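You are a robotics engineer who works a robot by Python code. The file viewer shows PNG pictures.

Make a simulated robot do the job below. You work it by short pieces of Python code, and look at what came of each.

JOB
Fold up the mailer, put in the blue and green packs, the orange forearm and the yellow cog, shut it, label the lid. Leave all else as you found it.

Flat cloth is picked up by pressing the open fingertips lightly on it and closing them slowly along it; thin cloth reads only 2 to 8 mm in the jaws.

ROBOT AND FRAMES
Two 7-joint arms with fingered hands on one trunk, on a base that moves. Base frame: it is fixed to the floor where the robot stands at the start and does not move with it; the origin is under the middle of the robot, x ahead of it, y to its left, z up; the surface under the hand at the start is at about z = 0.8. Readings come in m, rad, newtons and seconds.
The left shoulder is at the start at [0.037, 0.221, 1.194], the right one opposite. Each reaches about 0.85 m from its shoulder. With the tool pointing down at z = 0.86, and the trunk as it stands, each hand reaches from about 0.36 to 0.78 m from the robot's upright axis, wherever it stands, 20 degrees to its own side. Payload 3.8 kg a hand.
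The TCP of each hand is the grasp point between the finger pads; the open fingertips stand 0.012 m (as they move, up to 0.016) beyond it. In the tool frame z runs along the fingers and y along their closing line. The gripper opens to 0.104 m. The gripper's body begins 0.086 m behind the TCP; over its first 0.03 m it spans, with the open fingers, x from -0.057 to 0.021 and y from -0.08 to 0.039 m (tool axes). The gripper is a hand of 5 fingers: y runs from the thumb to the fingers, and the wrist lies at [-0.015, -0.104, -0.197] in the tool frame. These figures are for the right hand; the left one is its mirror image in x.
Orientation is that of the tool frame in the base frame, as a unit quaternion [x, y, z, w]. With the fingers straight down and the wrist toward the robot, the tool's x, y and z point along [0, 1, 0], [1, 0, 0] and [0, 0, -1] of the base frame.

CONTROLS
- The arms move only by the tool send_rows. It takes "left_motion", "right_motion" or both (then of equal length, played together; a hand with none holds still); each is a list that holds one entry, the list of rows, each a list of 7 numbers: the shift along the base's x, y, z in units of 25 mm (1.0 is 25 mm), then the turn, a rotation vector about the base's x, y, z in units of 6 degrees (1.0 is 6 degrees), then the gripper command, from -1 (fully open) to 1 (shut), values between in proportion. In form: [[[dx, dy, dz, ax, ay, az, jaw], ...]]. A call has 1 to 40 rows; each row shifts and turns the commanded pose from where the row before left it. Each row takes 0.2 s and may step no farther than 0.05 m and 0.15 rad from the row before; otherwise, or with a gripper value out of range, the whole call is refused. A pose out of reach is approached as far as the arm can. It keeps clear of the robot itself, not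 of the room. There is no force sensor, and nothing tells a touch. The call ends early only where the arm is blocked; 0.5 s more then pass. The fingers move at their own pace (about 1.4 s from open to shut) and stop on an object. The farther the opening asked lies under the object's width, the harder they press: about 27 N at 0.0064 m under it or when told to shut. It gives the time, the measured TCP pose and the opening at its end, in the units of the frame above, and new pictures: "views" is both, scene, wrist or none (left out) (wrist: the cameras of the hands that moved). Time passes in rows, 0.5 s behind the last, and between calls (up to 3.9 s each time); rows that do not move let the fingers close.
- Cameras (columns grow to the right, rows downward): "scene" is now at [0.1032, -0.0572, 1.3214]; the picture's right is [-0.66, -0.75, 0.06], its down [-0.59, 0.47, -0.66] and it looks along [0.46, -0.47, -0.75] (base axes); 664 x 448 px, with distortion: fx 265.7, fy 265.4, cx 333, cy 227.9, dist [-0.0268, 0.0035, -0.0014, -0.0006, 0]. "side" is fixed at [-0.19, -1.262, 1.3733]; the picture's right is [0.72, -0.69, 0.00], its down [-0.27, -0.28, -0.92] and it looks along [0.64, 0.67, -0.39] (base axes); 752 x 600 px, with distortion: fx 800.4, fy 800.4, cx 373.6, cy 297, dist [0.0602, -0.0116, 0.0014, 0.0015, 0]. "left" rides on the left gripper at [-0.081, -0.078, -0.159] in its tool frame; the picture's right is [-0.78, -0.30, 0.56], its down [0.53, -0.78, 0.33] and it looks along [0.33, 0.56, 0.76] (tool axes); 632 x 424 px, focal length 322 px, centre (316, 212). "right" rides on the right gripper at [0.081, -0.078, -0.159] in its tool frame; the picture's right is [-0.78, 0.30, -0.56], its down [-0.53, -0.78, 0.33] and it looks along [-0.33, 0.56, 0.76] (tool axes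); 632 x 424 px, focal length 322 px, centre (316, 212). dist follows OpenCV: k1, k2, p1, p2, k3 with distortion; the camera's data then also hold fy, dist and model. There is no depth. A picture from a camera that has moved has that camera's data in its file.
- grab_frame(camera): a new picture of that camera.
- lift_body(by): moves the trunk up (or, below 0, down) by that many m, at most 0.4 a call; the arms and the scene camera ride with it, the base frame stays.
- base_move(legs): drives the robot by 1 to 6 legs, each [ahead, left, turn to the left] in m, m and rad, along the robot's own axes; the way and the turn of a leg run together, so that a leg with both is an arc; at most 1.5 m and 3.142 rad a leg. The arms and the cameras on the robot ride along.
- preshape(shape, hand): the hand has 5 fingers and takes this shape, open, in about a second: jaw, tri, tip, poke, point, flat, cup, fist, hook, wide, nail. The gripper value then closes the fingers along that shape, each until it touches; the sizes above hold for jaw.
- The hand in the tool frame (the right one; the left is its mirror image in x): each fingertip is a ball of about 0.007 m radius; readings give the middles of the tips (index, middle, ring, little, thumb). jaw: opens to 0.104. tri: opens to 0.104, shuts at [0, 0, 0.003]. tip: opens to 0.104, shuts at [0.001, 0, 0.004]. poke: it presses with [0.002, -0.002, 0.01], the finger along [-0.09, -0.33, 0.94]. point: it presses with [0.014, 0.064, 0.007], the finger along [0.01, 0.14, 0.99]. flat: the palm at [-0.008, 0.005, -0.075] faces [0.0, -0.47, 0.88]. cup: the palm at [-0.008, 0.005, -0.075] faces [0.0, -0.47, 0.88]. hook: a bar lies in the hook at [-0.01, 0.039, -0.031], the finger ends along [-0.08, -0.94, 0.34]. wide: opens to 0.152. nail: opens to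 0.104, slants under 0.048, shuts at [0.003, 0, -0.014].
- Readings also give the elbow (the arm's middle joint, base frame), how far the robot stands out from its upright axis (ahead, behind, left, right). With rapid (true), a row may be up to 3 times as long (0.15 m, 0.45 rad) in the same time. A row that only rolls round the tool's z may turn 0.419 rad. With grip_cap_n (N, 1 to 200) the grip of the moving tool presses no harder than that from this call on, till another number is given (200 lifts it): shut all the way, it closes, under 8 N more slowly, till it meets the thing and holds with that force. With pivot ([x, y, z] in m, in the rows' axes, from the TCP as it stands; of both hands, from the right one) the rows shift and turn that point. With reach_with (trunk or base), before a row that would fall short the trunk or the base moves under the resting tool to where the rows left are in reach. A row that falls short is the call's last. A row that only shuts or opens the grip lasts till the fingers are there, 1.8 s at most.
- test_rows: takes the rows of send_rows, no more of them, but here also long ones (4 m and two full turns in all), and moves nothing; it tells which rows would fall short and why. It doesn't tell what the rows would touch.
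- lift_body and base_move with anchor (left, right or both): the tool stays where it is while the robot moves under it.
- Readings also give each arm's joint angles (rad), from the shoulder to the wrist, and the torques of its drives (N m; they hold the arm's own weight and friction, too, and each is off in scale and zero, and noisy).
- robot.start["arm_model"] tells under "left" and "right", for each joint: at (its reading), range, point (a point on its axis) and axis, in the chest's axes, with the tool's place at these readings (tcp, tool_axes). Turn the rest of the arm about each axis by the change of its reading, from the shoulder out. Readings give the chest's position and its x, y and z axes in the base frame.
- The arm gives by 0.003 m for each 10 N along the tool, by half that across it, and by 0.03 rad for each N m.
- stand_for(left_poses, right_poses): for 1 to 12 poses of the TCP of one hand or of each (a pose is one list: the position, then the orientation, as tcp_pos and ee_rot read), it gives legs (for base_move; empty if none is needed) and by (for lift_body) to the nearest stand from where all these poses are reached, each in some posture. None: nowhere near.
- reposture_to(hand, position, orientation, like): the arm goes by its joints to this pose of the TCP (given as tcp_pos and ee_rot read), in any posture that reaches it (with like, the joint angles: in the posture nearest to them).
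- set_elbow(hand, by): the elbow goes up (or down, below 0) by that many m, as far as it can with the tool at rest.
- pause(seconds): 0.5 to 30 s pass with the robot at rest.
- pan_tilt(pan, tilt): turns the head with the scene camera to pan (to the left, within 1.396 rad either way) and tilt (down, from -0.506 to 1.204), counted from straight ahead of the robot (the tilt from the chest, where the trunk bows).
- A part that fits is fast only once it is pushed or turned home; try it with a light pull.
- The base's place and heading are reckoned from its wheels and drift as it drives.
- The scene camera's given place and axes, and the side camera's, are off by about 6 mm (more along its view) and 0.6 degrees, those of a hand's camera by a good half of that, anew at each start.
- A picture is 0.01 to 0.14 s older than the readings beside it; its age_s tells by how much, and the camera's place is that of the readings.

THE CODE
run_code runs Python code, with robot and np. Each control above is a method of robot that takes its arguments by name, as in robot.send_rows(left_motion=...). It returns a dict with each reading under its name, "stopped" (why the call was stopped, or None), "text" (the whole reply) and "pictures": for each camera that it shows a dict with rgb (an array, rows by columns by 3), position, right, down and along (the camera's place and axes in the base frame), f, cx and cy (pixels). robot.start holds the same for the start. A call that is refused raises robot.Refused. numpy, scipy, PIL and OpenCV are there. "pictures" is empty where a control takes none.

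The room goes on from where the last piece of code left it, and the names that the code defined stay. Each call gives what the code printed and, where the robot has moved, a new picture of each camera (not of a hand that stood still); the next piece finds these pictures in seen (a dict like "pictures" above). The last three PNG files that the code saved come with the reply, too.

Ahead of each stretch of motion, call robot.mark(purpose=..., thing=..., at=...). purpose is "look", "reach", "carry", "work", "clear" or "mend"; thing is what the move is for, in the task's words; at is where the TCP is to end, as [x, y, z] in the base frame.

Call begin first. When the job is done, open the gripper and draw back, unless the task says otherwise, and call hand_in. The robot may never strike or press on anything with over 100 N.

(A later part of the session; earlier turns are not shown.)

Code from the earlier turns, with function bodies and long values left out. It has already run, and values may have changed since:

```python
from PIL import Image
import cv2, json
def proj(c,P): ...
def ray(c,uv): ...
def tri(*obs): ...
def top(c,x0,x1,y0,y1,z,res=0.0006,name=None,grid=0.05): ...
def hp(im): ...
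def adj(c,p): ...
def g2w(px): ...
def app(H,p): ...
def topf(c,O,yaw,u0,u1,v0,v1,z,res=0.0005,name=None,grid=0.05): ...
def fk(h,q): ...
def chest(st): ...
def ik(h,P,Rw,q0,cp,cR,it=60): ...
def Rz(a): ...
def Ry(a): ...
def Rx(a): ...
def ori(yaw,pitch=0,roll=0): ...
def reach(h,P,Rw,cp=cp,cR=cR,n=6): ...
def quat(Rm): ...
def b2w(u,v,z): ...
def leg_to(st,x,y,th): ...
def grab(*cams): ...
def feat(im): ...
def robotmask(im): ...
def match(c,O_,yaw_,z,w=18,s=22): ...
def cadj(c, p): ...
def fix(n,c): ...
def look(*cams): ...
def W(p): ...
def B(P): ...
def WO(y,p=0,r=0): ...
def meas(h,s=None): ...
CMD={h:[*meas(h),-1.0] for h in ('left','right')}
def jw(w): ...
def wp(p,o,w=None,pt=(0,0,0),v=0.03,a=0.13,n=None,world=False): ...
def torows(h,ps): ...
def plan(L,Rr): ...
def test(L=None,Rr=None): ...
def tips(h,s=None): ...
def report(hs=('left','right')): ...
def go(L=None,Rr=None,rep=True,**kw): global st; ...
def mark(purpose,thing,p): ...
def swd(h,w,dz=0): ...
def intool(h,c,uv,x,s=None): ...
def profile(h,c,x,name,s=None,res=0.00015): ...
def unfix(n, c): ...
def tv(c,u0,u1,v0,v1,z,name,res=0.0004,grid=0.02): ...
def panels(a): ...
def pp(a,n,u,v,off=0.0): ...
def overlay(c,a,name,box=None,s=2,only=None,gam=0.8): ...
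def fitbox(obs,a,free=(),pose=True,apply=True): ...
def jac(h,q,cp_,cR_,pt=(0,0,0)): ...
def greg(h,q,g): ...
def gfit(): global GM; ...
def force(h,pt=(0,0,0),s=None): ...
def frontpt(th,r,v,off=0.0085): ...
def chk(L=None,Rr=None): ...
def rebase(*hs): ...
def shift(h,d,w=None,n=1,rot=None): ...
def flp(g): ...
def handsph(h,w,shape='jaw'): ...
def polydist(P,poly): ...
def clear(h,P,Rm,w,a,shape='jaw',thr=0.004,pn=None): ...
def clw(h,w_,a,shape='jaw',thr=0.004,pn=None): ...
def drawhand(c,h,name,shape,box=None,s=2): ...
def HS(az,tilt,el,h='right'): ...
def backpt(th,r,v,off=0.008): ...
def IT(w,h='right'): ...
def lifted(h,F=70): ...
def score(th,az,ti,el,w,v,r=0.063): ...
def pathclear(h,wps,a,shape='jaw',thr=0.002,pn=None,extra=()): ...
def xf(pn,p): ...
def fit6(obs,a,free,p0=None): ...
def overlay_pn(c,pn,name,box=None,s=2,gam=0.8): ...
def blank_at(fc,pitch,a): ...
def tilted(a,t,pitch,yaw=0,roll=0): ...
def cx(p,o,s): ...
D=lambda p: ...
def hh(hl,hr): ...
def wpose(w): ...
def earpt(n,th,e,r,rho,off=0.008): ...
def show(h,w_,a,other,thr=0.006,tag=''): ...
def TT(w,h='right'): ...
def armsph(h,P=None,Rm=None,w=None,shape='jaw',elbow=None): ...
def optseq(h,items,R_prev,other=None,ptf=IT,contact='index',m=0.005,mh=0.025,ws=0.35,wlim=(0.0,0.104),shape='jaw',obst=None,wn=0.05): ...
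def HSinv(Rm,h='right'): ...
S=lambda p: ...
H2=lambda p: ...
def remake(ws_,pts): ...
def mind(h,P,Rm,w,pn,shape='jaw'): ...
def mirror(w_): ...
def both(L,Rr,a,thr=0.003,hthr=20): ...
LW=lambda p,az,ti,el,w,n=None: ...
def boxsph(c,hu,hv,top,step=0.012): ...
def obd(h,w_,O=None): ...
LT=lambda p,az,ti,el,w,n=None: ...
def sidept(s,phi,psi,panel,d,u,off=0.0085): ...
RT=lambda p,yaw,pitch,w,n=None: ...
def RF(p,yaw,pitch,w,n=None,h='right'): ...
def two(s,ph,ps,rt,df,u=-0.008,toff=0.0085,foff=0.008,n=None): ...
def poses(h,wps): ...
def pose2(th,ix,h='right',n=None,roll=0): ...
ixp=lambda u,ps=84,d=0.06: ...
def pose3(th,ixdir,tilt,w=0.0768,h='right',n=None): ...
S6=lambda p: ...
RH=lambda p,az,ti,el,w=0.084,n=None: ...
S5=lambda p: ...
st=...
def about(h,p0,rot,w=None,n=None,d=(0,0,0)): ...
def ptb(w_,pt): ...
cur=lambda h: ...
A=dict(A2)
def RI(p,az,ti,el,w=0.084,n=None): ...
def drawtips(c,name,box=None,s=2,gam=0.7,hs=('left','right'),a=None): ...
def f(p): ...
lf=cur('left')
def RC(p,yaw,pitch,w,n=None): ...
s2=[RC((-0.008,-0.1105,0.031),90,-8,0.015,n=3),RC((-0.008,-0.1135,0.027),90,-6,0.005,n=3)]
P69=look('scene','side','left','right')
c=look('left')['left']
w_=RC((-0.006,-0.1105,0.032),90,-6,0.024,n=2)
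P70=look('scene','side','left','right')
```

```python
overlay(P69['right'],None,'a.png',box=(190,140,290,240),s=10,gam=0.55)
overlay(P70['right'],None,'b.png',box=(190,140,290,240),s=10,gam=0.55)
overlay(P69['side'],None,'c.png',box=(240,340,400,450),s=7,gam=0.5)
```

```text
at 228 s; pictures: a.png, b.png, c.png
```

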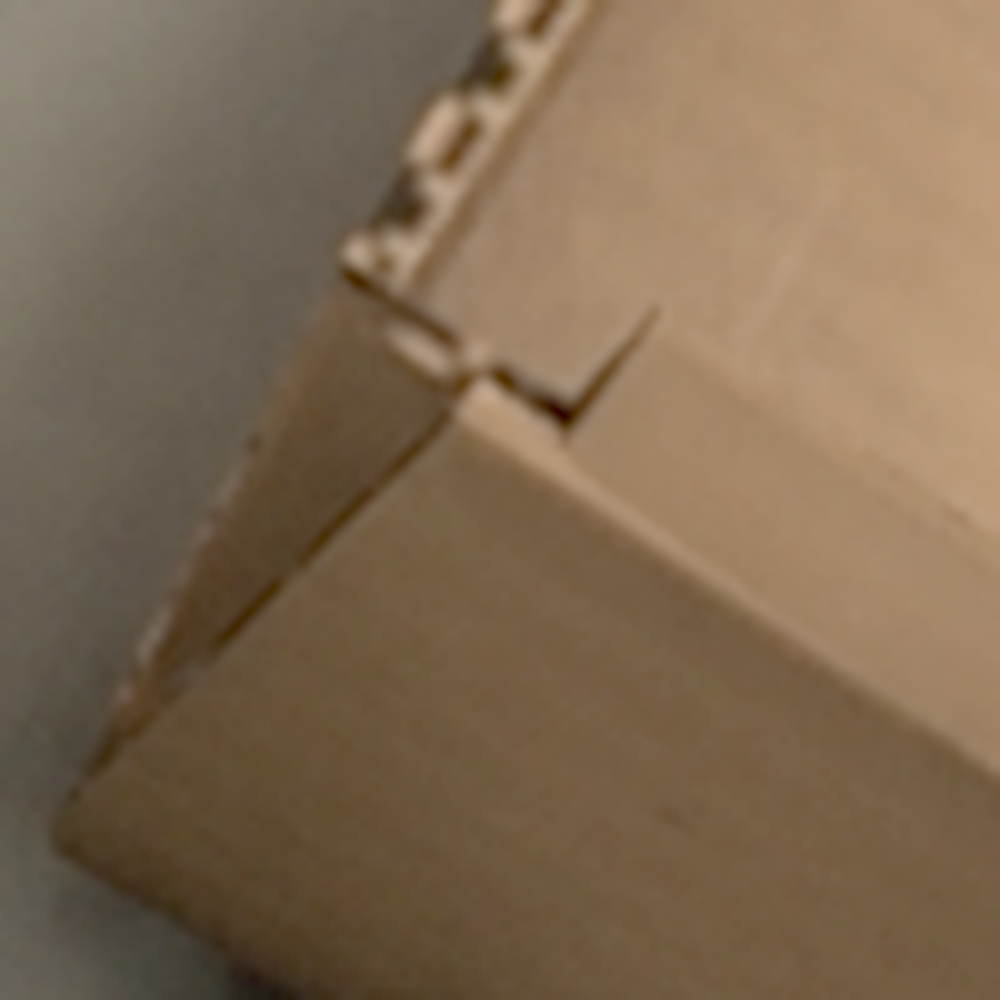

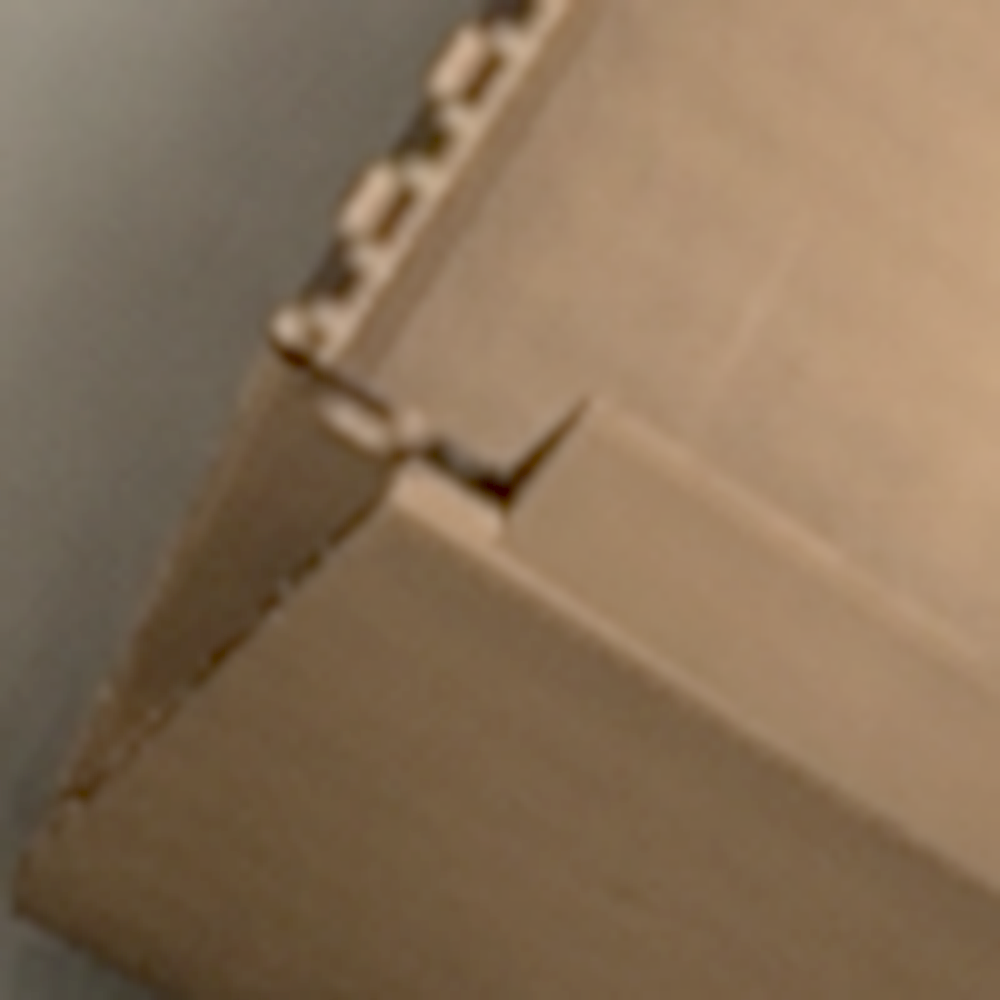

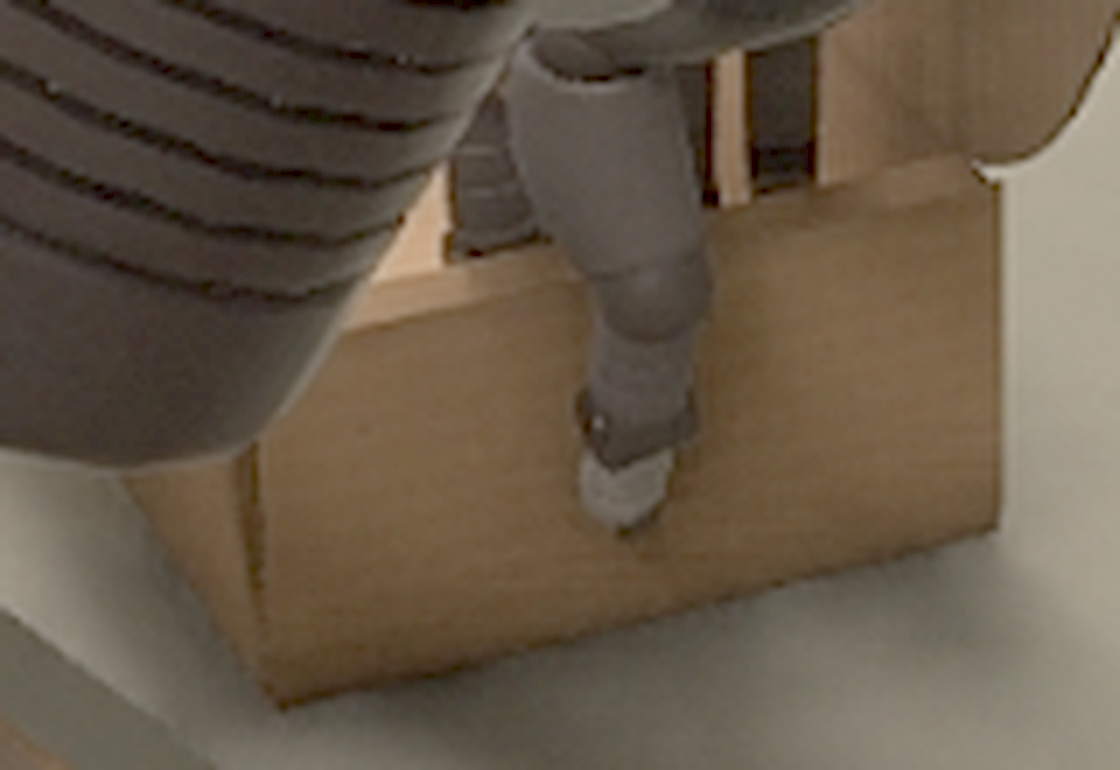

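```python
c=P69['right']; s69=None
P,Rm=meas('right')
c=P70['right']
def totool(uv,x):
    o=np.array(c['position']); d=np.array(ray(c,uv)) 
    if d.shape!=(3,): d=np.array(ray(c,uv)[-1])
    ot=Rm.T@(o-P); dt=Rm.T@d; t=(x-ot[0])/dt[0]; return (ot+t*dt).round(4)
box=(290,130,470,330); s=5
overlay(c,None,'a.png',box=box,s=s,gam=0.5); im=np.array(Image.open('a.png'))
for y in np.arange(-0.04,0.061,0.01):
    pts=np.array([P+Rm@np.array([0.006,y,z]) for z in np.linspace(-0.1,0.01,12)]); uv=(proj(c,pts)+0.5-box[:2])*s
    cv2.polylines(im,[uv.astype(np.int32)],False,(0,255,255) if abs(y)>1e-6 else (255,0,0),1,cv2.LINE_AA)
    cv2.putText(im,'y%d'%round(y*1000),tuple(uv[-1].astype(int)),0,0.45,(255,255,0),1)
for z in np.arange(-0.1,0.011,0.01):
    pts=np.array([P+Rm@np.array([0.006,y,z]) for y in np.linspace(-0.04,0.06,12)]); uv=(proj(c,pts)+0.5-box[:2])*s
    cv2.polylines(im,[uv.astype(np.int32)],False,(0,255,255) if abs(z)>1e-6 else (255,0,0),1,cv2.LINE_AA)
    cv2.putText(im,'z%d'%round(z*1000),tuple(uv[-2].astype(int)),0,0.45,(255,255,0),1)
Image.fromarray(im).save('a.png')
overlay(c,None,'b.png',box=box,s=s,gam=0.5)
```

```text
at 228 s; pictures: a.png, b.png
```

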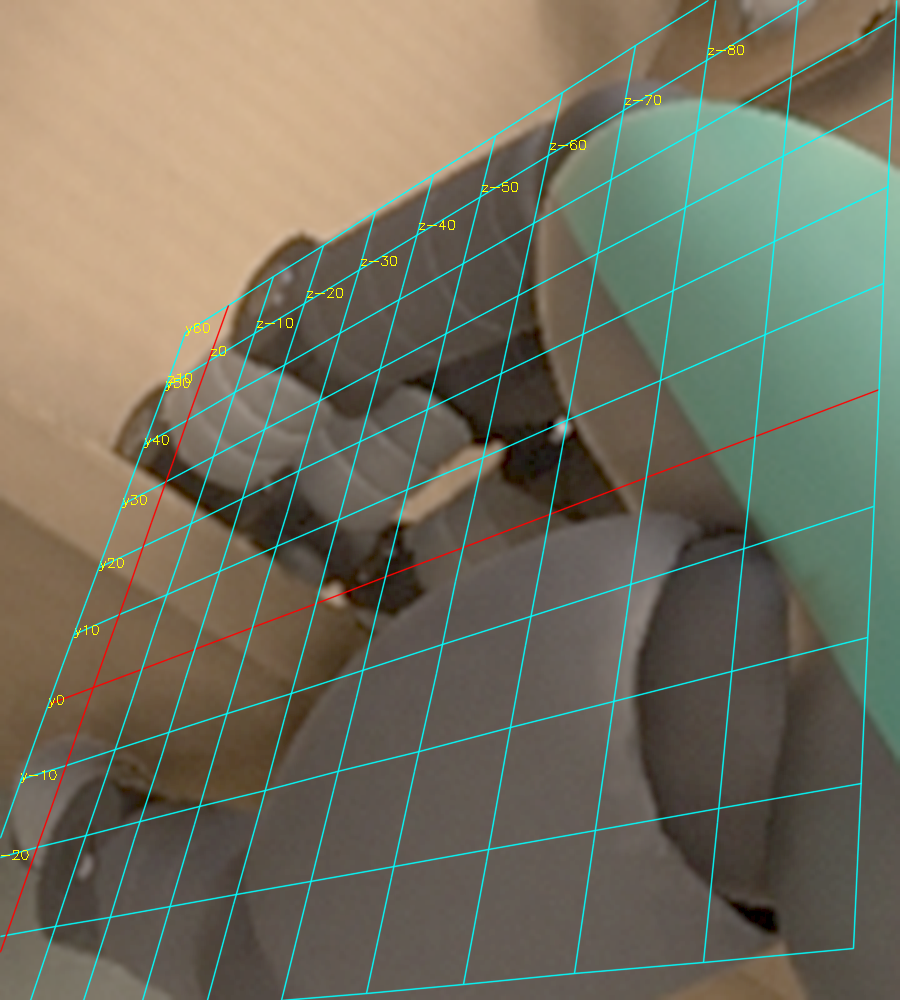

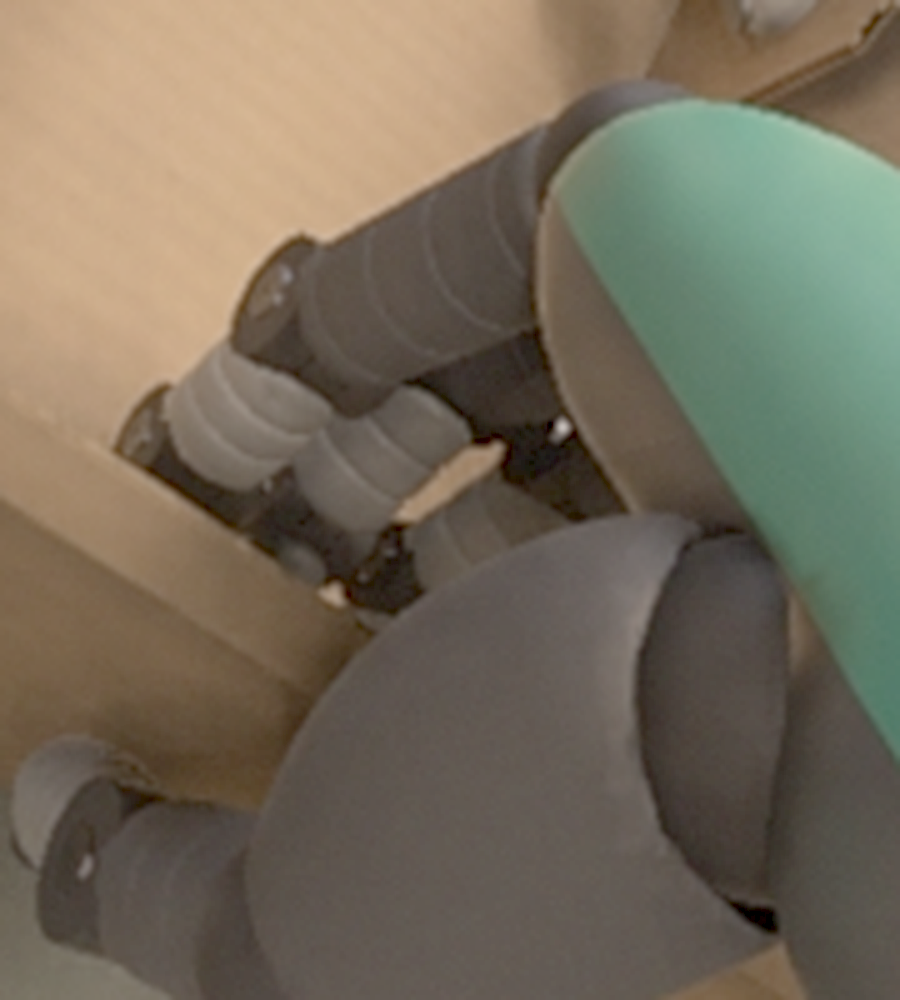

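```python
def handsph(h,w,shape='jaw'):
    t=np.clip(w/0.104,0,1); mix=lambda a,b: np.array(a)*(1-t)+np.array(b)*t; ch={}
    for n,x,dz in (('index',0.006,0),('middle',-0.011,0.001),('ring',-0.028,-0.003),('little',-0.044,-0.017)):
        if shape=='nail' and n!='index':
            dz={'middle':0,'ring':-0.008,'little':-0.014}[n]; x={'middle':-0.009,'ring':-0.025,'little':-0.039}[n]
            ch[n]=[((x,-0.004,-0.047+dz),.007),((x,0.007,-0.034+dz),.007),((x-0.002,0.034,-0.036+dz),.008),((x-0.004,0.028,-0.082),.01)]
        elif shape=='nail' and w<0.06:
            y=w/2+0.007; ch[n]=[((0.002,y,-0.013),.007),((0.004,y+0.017,-0.02),.007),((0.006,y*0.5+0.04,-0.044),.008),((0.008,0.028,-0.082),.01)]
        else:
            xm=x*1.1+0.005
            ch[n]=[(mix((x,0.007,0.004+dz),(x,0.059,0.003+dz)),.007),(mix((x+.001,0.021,-0.005+dz),(x+.001,0.065,-0.013+dz)),.0075),(mix(((x+xm)/2,0.036,-0.026+dz),((x+xm)/2,0.063,-0.037+dz)),.009),((xm,0.031,-0.077+dz*0.6),.01)]
    if shape=='nail' and w<0.06:
        y=-(w/2+0.008); ch['thumb']=[((0.002,y,-0.015),.0075),((0.002,y-0.02,-0.025),.009),((0.002,y*0.5-0.033,-0.054),.01),((0.002,-0.028,-0.075),.017),((0.002,-0.035,-0.1),.019)]
    else: ch['thumb']=[(mix((0,-0.008,0.003),(0,-0.059,0.002)),.0075),(mix((0,-0.018,-0.012),(0,-0.061,-0.016)),.009),(mix((0.002,-0.028,-0.036),(0.002,-0.054,-0.042)),.0105),(mix((0.003,-0.027,-0.064),(0.003,-0.04,-0.067)),.017),((0.002,-0.035,-0.1),.019)]
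    for k,x in enumerate((0.005,-0.018,-0.04)): ch['palm%d'%k]=[((x,0.022,-0.086),.016),((x*0.7-0.005,-0.04,-0.122),.022)]
    ch['wrist']=[((-0.015,-0.062,-0.142),.036),((-0.015,-0.104,-0.197),.042)]
    ch['cam']=[((0.081,-0.078,-0.159),.022),((0.03,-0.09,-0.175),.01)]
    C=[];r=[];nm=[]
    for n,c in ch.items():
        for i in range(len(c)-1):
            for s_ in np.linspace(0,1,4)[:(4 if i==len(c)-2 else 3)]:
                C.append(np.array(c[i][0])*(1-s_)+np.array(c[i+1][0])*s_); r.append(c[i][1]*(1-s_)+c[i+1][1]*s_); nm.append(n+('_tip' if i==0 and s_<0.5 and n[:4] not in('palm','wris','cam') else ''))
    C=np.array(C)
    if h=='left': C[:,0]*=-1
    return C,np.array(r),np.array(nm)
A.update(iR=180,F=85,B=90,oR=90)
Rp=RC((0.004,-0.1135,0.033),90,-9,0.008)
show('right',Rp,A,cur('left'),thr=0.012)
RING=(0.027,0.008,0.0); MID=(0.011,0.007,0.004)
for yaw,pitch,roll,pt,u in [(-90,30,0,RING,-0.056),(-70,30,0,RING,-0.056),(-70,30,-10,RING,-0.056),(-70,30,10,RING,-0.056),(-70,30,0,MID,-0.062),(-60,35,0,MID,-0.062),(-50,35,0,MID,-0.06),(-50,40,-15,MID,-0.06),(-50,40,15,MID,-0.06)]:
    w_=wp((u,-0.111,0.087),(yaw,pitch,roll),0,pt=pt); show('left',w_,dict(A,eBL=88),wpose(Rp),thr=0.007,tag=str((yaw,pitch,roll))+str(B(wpose(w_)[0]+w_['R']@np.array([0.015,-0.104,-0.197])).round(2)))
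```

```text
 [ 0.004 -0.113  0.033] 0.443 (118, 'index_tip', 'little') {'eFR:index': 12, 'eFR:thumb': 11, 'eFR:index_tip': 3, 'eFR:thumb_tip': 8, 'eBR:index_tip': 3, 'eBR:ring_tip': 2, 'eBR:middle_tip': 2, 'eBR:ring': 12, 'eBR:middle': 11, 'eBR:little_tip': 4, 'eBR:thumb': 8, 'eBR:thumb_tip': 4, 'oR:index_tip': 5, 'oR:ring_tip': 6, 'oR:middle_tip': 5, 'oR:little_tip': 8, 'oR:thumb': 4, 'oR:thumb_tip': 1, 'sR:thumb': 6, 'iR:index': 8, 'iR:little': 10, 'iR:index_tip': -2, 'iR:ring_tip': -1, 'iR:middle_tip': -2, 'iR:ring': 8, 'iR:middle': 8, 'iR:little_tip': 1, 'iR:thumb': 11, 'iR:thumb_tip': 8}
(-90, 30, 0)[-0.07  0.08  0.2 ] [-0.056 -0.111  0.087] 0.445 (14, 'little', 'palm0') {'F:middle_tip': 3, 'F:thumb': -3, 'F:index_tip': 3, 'F:thumb_tip': -6, 'eFR:ring_tip': 4, 'eFR:middle_tip': 0, 'eFR:index_tip': 5, 'eFR:thumb_tip': 6, 'oR:ring_tip': 4, 'oR:middle_tip': 0, 'sR:ring_tip': 2, 'sR:middle_tip': -1, 'iR:ring_tip': 2, 'iR:middle_tip': -1}
(-70, 30, 0)[-0.13  0.07  0.2 ] [-0.056 -0.111  0.087] 0.4 (15, 'little', 'palm0') {'F:middle_tip': 5, 'F:thumb': 1, 'F:index_tip': 6, 'F:thumb_tip': -3, 'eFR:ring_tip': 4, 'eFR:middle_tip': 2, 'eFR:thumb_tip': -1, 'oR:ring_tip': 4, 'oR:middle_tip': -1, 'oR:thumb_tip': 6, 'sR:ring_tip': 2, 'sR:middle_tip': -1, 'sR:thumb_tip': 6, 'iR:ring_tip': 2, 'iR:middle_tip': 3, 'iR:thumb_tip': 6}
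(-70, 30, -10)[-0.12  0.08  0.2 ] [-0.056 -0.111  0.087] 0.411 (7, 'little', 'palm0') {'F:middle_tip': 6, 'F:thumb': 5, 'F:thumb_tip': 0, 'eFR:ring_tip': 4, 'eFR:middle_tip': 4, 'eFR:thumb_tip': 2, 'oR:ring_tip': 4, 'oR:middle_tip': 2, 'sR:ring_tip': 2, 'sR:middle_tip': 2, 'iR:ring_tip': 2, 'iR:middle_tip': 5}
(-70, 30, 10)[-0.15  0.06  0.2 ] [-0.056 -0.111  0.087] 0.392 (23, 'little', 'palm0') {'F:middle_tip': 5, 'F:thumb': -2, 'F:index_tip': 3, 'F:thumb_tip': -5, 'eFR:ring_tip': 4, 'eFR:middle_tip': -1, 'eFR:index_tip': 4, 'eFR:thumb_tip': -2, 'oR:index_tip': 5, 'oR:ring_tip': 4, 'oR:middle_tip': -4, 'oR:middle': 7, 'oR:thumb_tip': 4, 'sR:middle': 7, 'sR:ring_tip': 2, 'sR:middle_tip': -4, 'sR:thumb_tip': 5, 'iR:ring_tip': 2, 'iR:middle_tip': 1, 'iR:thumb_tip': 4}
(-70, 30, 0)[-0.13  0.08  0.21] [-0.062 -0.111  0.087] 0.402 (6, 'little', 'palm0') {'F:thumb': 0, 'F:index_tip': 4, 'F:thumb_tip': -3, 'eFR:middle_tip': 4, 'eFR:index_tip': 6, 'eFR:thumb_tip': 4, 'oR:middle_tip': 4, 'oR:index_tip': 4, 'oR:thumb_tip': 7, 'sR:middle_tip': 3, 'sR:index_tip': 5, 'sR:thumb_tip': 2, 'iR:middle_tip': 3, 'iR:thumb_tip': 2}
(-60, 35, 0)[-0.16  0.07  0.19] [-0.062 -0.111  0.087] 0.39 (11, 'little', 'palm0') {'F:thumb': -1, 'F:index_tip': 6, 'F:thumb_tip': -4, 'eFR:middle_tip': 4, 'eFR:index_tip': 7, 'eFR:thumb_tip': 1, 'oR:middle_tip': 4, 'oR:index_tip': 4, 'oR:thumb_tip': 4, 'sR:middle_tip': 3, 'sR:index_tip': 5, 'sR:thumb_tip': 0, 'iR:middle_tip': 3, 'iR:thumb_tip': 0}
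(-50, 35, 0)[-0.19  0.05  0.19] [-0.06  -0.111  0.087] 0.379 (13, 'little', 'palm0') {'F:thumb': -1, 'F:thumb_tip': -3, 'eFR:middle_tip': 4, 'eFR:thumb_tip': -1, 'oR:middle_tip': 4, 'oR:index_tip': 5, 'oR:thumb_tip': 1, 'sR:middle_tip': 3, 'sR:index_tip': 5, 'sR:thumb_tip': -2, 'iR:middle_tip': 3, 'iR:thumb_tip': -2}
(-50, 40, -15)[-0.18  0.07  0.17] [-0.06  -0.111  0.087] 0.395 (7, 'little', 'palm0') {'F:thumb': 0, 'F:thumb_tip': -2, 'eFR:middle_tip': 4, 'eFR:thumb_tip': 0, 'oR:middle_tip': 4, 'oR:thumb_tip': 1, 'sR:ring_tip': 6, 'sR:middle_tip': 3, 'sR:thumb_tip': 0, 'iR:ring_tip': 6, 'iR:middle_tip': 3, 'iR:thumb_tip': 0}
(-50, 40, 15)[-0.21  0.04  0.17] [-0.06  -0.111  0.087] 0.385 (22, 'little_tip', 'palm0') {'F:thumb': -6, 'F:index_tip': 6, 'F:thumb_tip': -6, 'eFR:middle_tip': 4, 'eFR:thumb': 6, 'eFR:index_tip': 4, 'eFR:thumb_tip': -2, 'oR:middle_tip': 4, 'oR:index_tip': 1, 'oR:thumb_tip': 1, 'sR:middle_tip': 3, 'sR:thumb': 6, 'sR:index_tip': 1, 'sR:thumb_tip': -4, 'iR:middle_tip': 3, 'iR:thumb': 6, 'iR:index_tip': 6, 'iR:thumb_tip': -4}
at 228 s; pictures: none, as the robot has not moved
```

```python
def FT(w,k):  # left-hand finger tips in the tool frame
    x,dz={'i':(-0.006,0),'m':(0.011,0.001),'r':(0.028,-0.003)}[k]; t=w/0.104; return (x,0.007+0.052*t,0.004-0.001*t+dz)
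Aa=dict(A,eBL=88,F=87); pn=panels(Aa); pn={k:v for k,v in pn.items() if k in('F','eFR','oR','sR','iR')}
rng=np.random.default_rng(0); res=[]; rb=np.array([0.0375,-0.3527]); Rpp=wpose(Rp)
nmk={'i':'index','m':'middle','r':'ring'}
def ev(x,k):
    yaw,pitch,roll,w,u=x; w_=wp((u,-0.1105,0.0835),(yaw,pitch,roll),w,pt=FT(w,k)); ps=wpose(w_)
    c=clear('left',*ps,Aa,thr=0.012,pn=pn); oth=min([v for (p_,n),v in c.items() if not n.startswith(nmk[k]) and not n.startswith('thumb')]+[12]); th=min([v for (p_,n),v in c.items() if n.startswith('thumb')]+[12])
    d=hh(ps,Rpp)[0]; wr=ps[0]+ps[1]@np.array([0.015,-0.104,-0.197]); r=np.linalg.norm(wr[:2]-rb)
    return min(oth*2+4,th*2+6,d*0.8,(r-0.23)*300),oth,th,d,round(r,3)
for k in 'imr':
    best=None
    for it in range(500):
        x=np.array([rng.uniform(-100,-20),rng.uniform(0,50),rng.uniform(-20,30),rng.uniform(0,0.06),rng.uniform(-0.064,-0.045)]) if it<250 else np.clip(best[1]+rng.normal(size=5)*[4,3,3,0.004,0.002],[-110,0,-25,0,-0.064],[-20,55,35,0.07,-0.04])
        e=ev(x,k)
        if best is None or e[0]>best[0][0]: best=(e,x)
    print(k,best[0],best[1].round(3))
```

```text
i (8.8, 9, 3, 11, np.float64(0.274)) [-77.553  26.403  35.      0.022  -0.064]
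m (np.float64(12.690765245250843), 5, 12, 16, np.float64(0.272)) [-58.876  43.126 -10.383   0.06   -0.064]
r (14, 5, 12, 18, np.float64(0.279)) [-61.235  42.772 -20.759   0.029  -0.064]
at 228 s; pictures: none, as the robot has not moved
```

```python
print(HSinv(CMD['left'][1],'left'),B(CMD['left'][0]))
LH=lambda p,az,ti,el,w,n=None: wp(p,HS(az,ti,el,'left'),w,n=n)
wq=0.045
LP=lambda z,n=None,u=-0.062,v=-0.1115: wp((u,v,z),(-59,43,-10),wq,pt=FT(wq,'m'),n=n)
print(HSinv(LP(0.1)['R'],'left'))
Ls=[LH((0.066,0.068,0.044),85,20,23,0.03,n=2),LH((0.067,0.11,0.047),85,24,23,0.036),LH((0.06,0.15,0.055),88,36,26,0.04),LH((0.02,0.155,0.095),95,42,38,0.045),LH((-0.025,0.11,0.125),102,44,52,0.045),LP(0.135,v=-0.03,u=-0.062),LP(0.105,v=-0.105),LP(0.094,n=1)]
Aa=dict(A,eBL=88,F=85)
for w_ in Ls: show('left',w_,Aa,Rpp,thr=0.006,tag=str(obd('left',w_)))
chk(Ls,None)
both(Ls,None,Aa,thr=0.002)
```

```text
[85. 19. 23.] [0.0614 0.0641 0.0381]
[70. 46. 76.]
(29, 'palm2') [0.066 0.068 0.044] 0.55 (120, 'index_tip', 'little') {'B:index_tip': 3, 'eBL:thumb': -12, 'flL:palm0': -7, 'flL:index': 0}
(17, 'palm2') [0.067 0.11  0.047] 0.545 (160, 'index_tip', 'little') {'eBL:thumb': -4, 'eBL:thumb_tip': -9}
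(47, 'palm2') [0.06  0.15  0.055] 0.529 (194, 'index_tip', 'little') {}
(84, 'little_tip') [0.02  0.155 0.095] 0.504 (188, 'index_tip', 'little') {'flL:middle': 0, 'flL:ring_tip': 6, 'flL:ring': -4}
(142, 'palm2') [-0.025  0.11   0.125] 0.481 (145, 'index_tip', 'palm0') {}
(242, 'palm2') [-0.062 -0.03   0.135] 0.362 (56, 'ring_tip', 'palm0') {}
(258, 'wrist') [-0.062 -0.105  0.105] 0.395 (14, 'little_tip', 'palm0') {}
(256, 'wrist') [-0.062 -0.111  0.094] 0.404 (13, 'little', 'palm0') {}
21 rows: ok
0  L {'B:index': 0, 'B:index_tip': -7, 'B:middle_tip': 0, 'eBL:thumb': -12, 'flL:palm0': -6, 'flL:index': -3} R {}
1  L {'eBL:thumb': -12, 'flL:palm0': -7, 'flL:index': 0} R {}
2  L {'eBL:thumb': -7} R {}
3  L {'eBL:thumb': -4, 'eBL:thumb_tip': -9} R {}
6  L {'flL:index': -5, 'flL:index_tip': -1} R {}
7  L {'flL:middle': -5, 'flL:index': -4} R {}
8  L {'flL:middle': 0, 'flL:ring': -4} R {}
9  L {'flL:little': -9} R {}
18 (16, 'ring_tip', 'index') L {} R {}
19 (4, 'little_tip', 'palm0') L {} R {}
20 (3, 'little', 'palm0') L {} R {}
at 228 s; pictures: scene, side
```

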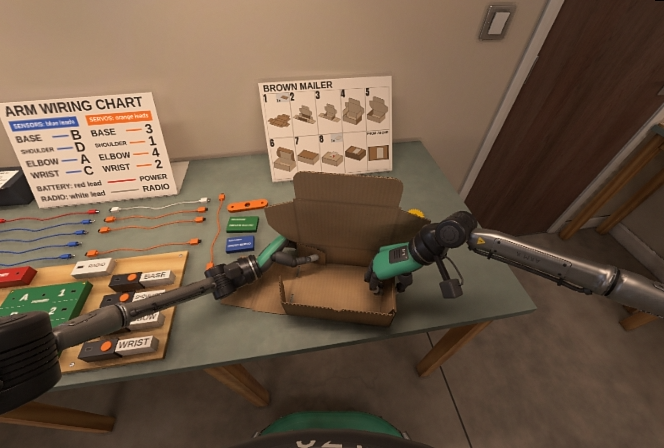

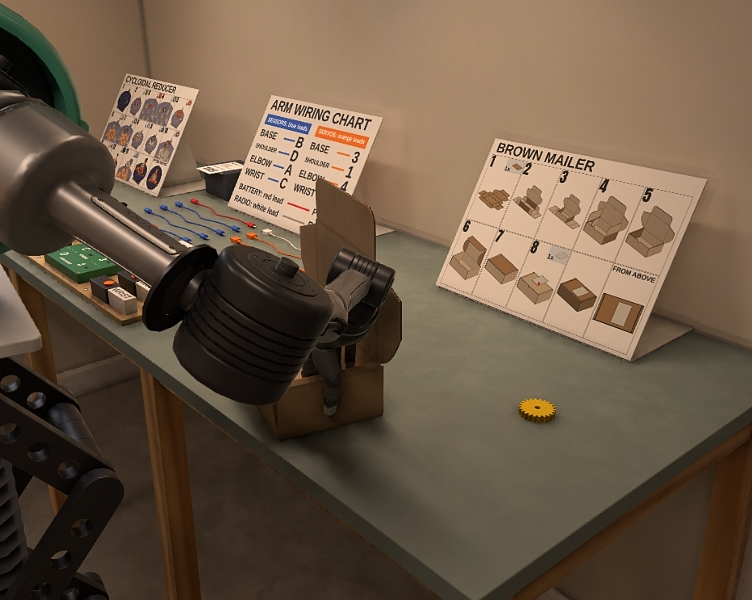

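```python
s2=[RC((0.003,-0.1115,0.036),90,-9,0.02,n=2),RC((0.004,-0.1135,0.031),90,-9,0.006,n=3)]
mark('work','mailer: press right inner wall out against the ears',s2[-1])
go(None,s2+[2])
print(force('left'),force('right')); print(tips('right'))
P71=look('scene','side','left','right')
overlay(P71['right'],None,'b.png',s=2,gam=0.55)
overlay(P71['left'],None,'c.png',box=(400,200,632,424),s=5,gam=0.5)
Ls=[LH((0.066,0.071,0.041),85,19,23,0.03,n=2),LH((0.067,0.11,0.045),85,23,23,0.036),LH((0.06,0.155,0.049),88,32,23,0.04),LH((0.015,0.165,0.06),92,40,27,0.045),LH((-0.02,0.15,0.105),98,43,40,0.045),LH((-0.045,0.08,0.13),90,45,56,0.045),LP(0.135,v=-0.04,u=-0.066),LP(0.106,v=-0.105,u=-0.064),LP(0.095,n=1)]
both(Ls,None,Aa,thr=0.003); print([obd('left',w_) for w_ in Ls])
```

```text
right tcp [ 0.0037 -0.1172  0.0308] err mm [-0.3 -3.7 -0.2] deg 0.5 w 0.013 
   index [-0.002  -0.1084  0.0263] thumb [ 0.0016 -0.1257  0.0316] elbow [-0.18 -0.43  0.32] 
   q [0.885, 0.881, -1.283, 1.747, -1.744, 0.988, 2.414] tau [13.18, -0.45, 5.62, 2.41, 0.67, -2.84, 0.01]
(array([3.6, 3.6, 9.4]), array([ 0.7 ,  0.  , -0.09, -0.22, -0.11,  0.05, -0.1 ])) (array([ -5.5, -11.4,   7.3]), array([ 1.43,  0.87, -1.24, -0.42,  0.16, -0.14,  0.07]))
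[[-0.002  -0.1084  0.0263]
 [ 0.015  -0.1061  0.0271]
 [ 0.0313 -0.1051  0.0292]
 [ 0.0468 -0.1038  0.0398]
 [ 0.0016 -0.1257  0.0316]]
0  L {'B:index': 0, 'B:index_tip': -7, 'B:middle_tip': 0, 'eBL:thumb': -11, 'flL:palm0': -3, 'flL:index': -3} R {}
1  L {'B:index_tip': 3, 'eBL:thumb': -12, 'flL:palm0': -1, 'flL:index': 0} R {}
2  L {'eBL:thumb': -8} R {}
3  L {'eBL:thumb': -4, 'eBL:thumb_tip': -9} R {}
20 (16, 'little_tip', 'palm0') L {} R {}
21 (13, 'little', 'palm0') L {} R {}
[(25, 'palm2'), (13, 'palm2'), (33, 'palm2'), (40, 'little_tip'), (104, 'little_tip'), (171, 'palm2'), (249, 'palm2'), (260, 'wrist'), (257, 'wrist')]
at 230 s; pictures: scene, right, side, b.png, c.png
```

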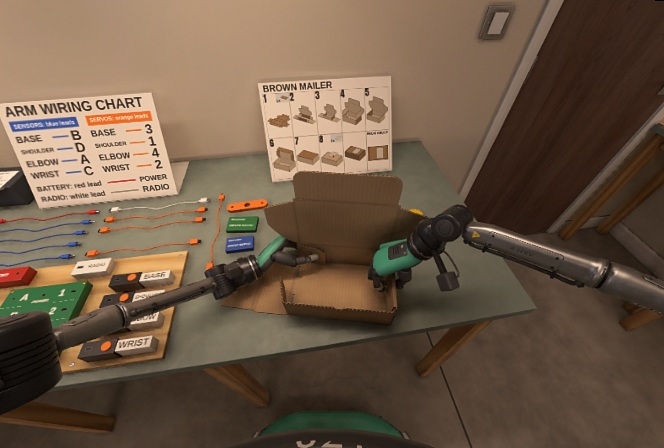

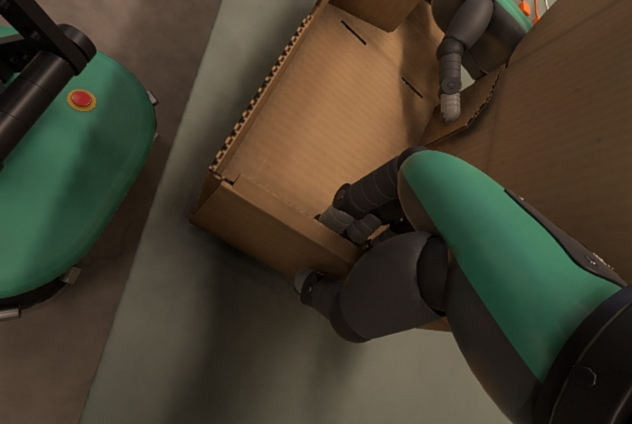

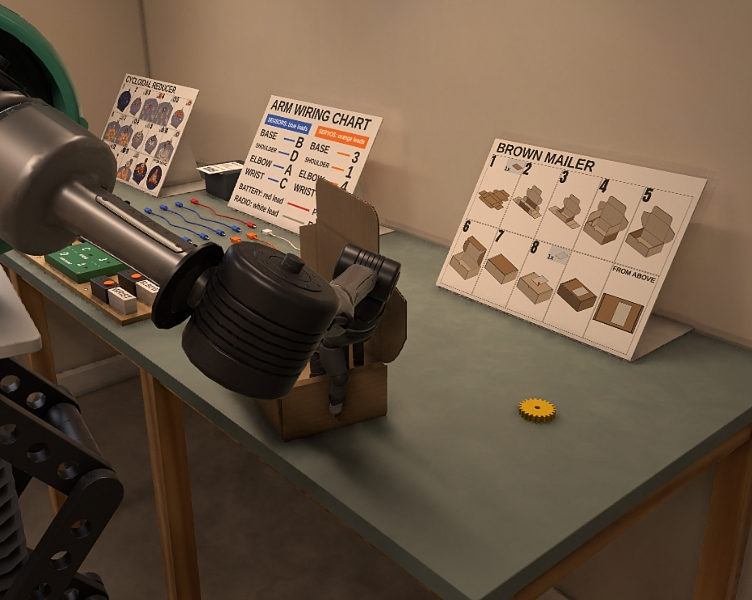

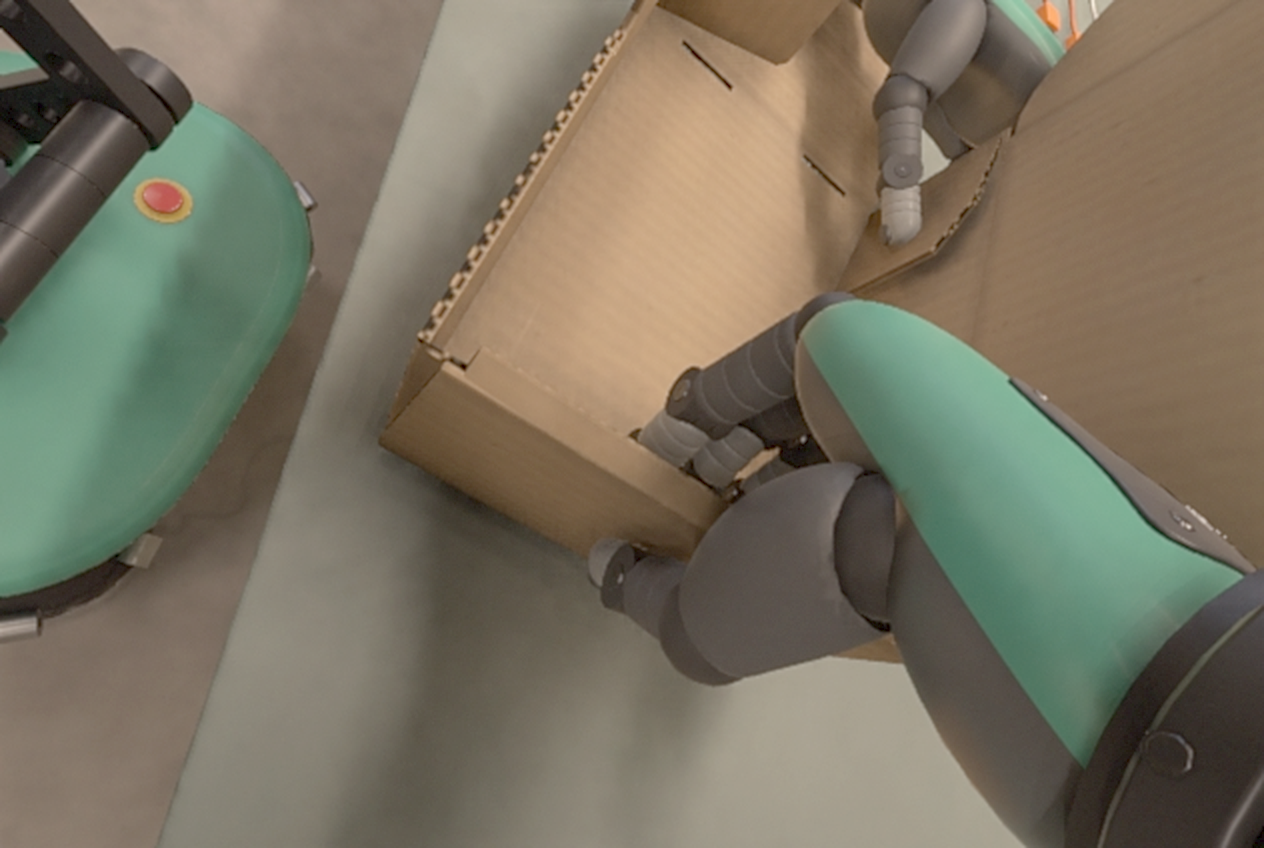

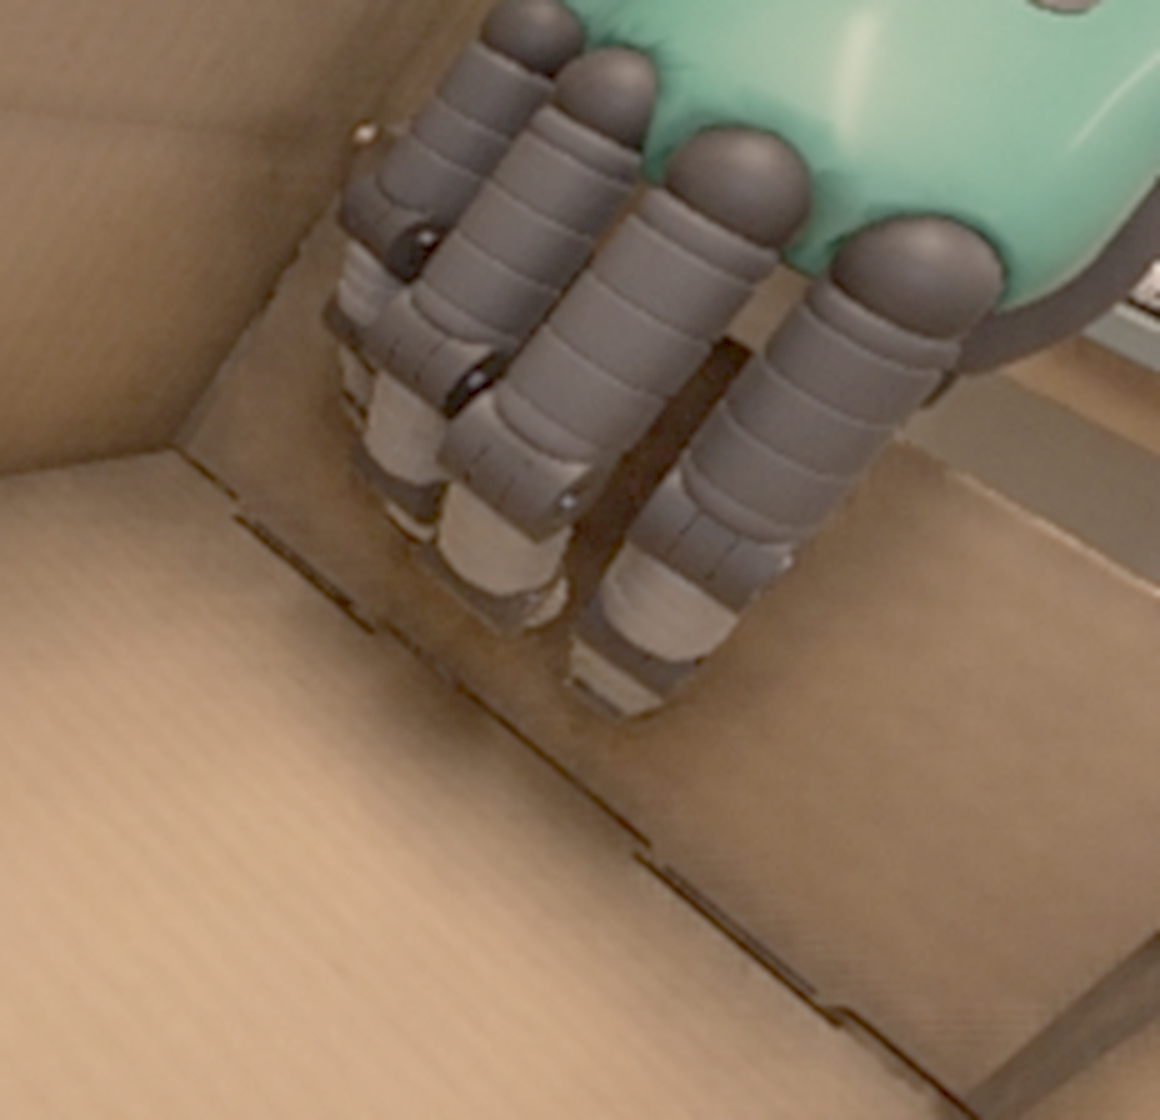

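```python
mark('reach','mailer: top of the right wall',Ls[-2])
go(Ls[:-1],None)
print(force('left'),force('right'))
P72=look('scene','side','left','right')
drawtips(P72['right'],'b.png',s=2,gam=0.55,hs=('left',))
overlay(P72['left'],None,'c.png',s=2,gam=0.5)
overlay(P72['scene'],None,'a.png',box=(270,200,470,350),s=5,gam=0.6)
```

```text
left tcp [-0.0873 -0.0915  0.0906] err mm [ 1.2 -0.5 -0.8] deg 0.5 w 0.0435 
   index [-0.0767 -0.1138  0.1092] thumb [-0.1011 -0.0757  0.069 ] elbow [-0.34  0.37  0.24] 
   q [0.449, 0.728, -1.278, 1.97, -0.117, -0.017, 0.894] tau [6.98, 1.35, 5.35, 6.9, -0.04, 0.92, 0.19]
(array([0.3, 0.8, 0.8]), array([-0.13,  0.03, -0.08,  0.65, -0.18, -0.1 , -0.05])) (array([ 0.5, -0.3,  4.1]), array([ 1.13, -0.08, -0.78, -0.27,  0.04, -0.01,  0.03]))
at 235 s; pictures: scene, right, left, side, b.png, c.png, a.png
```

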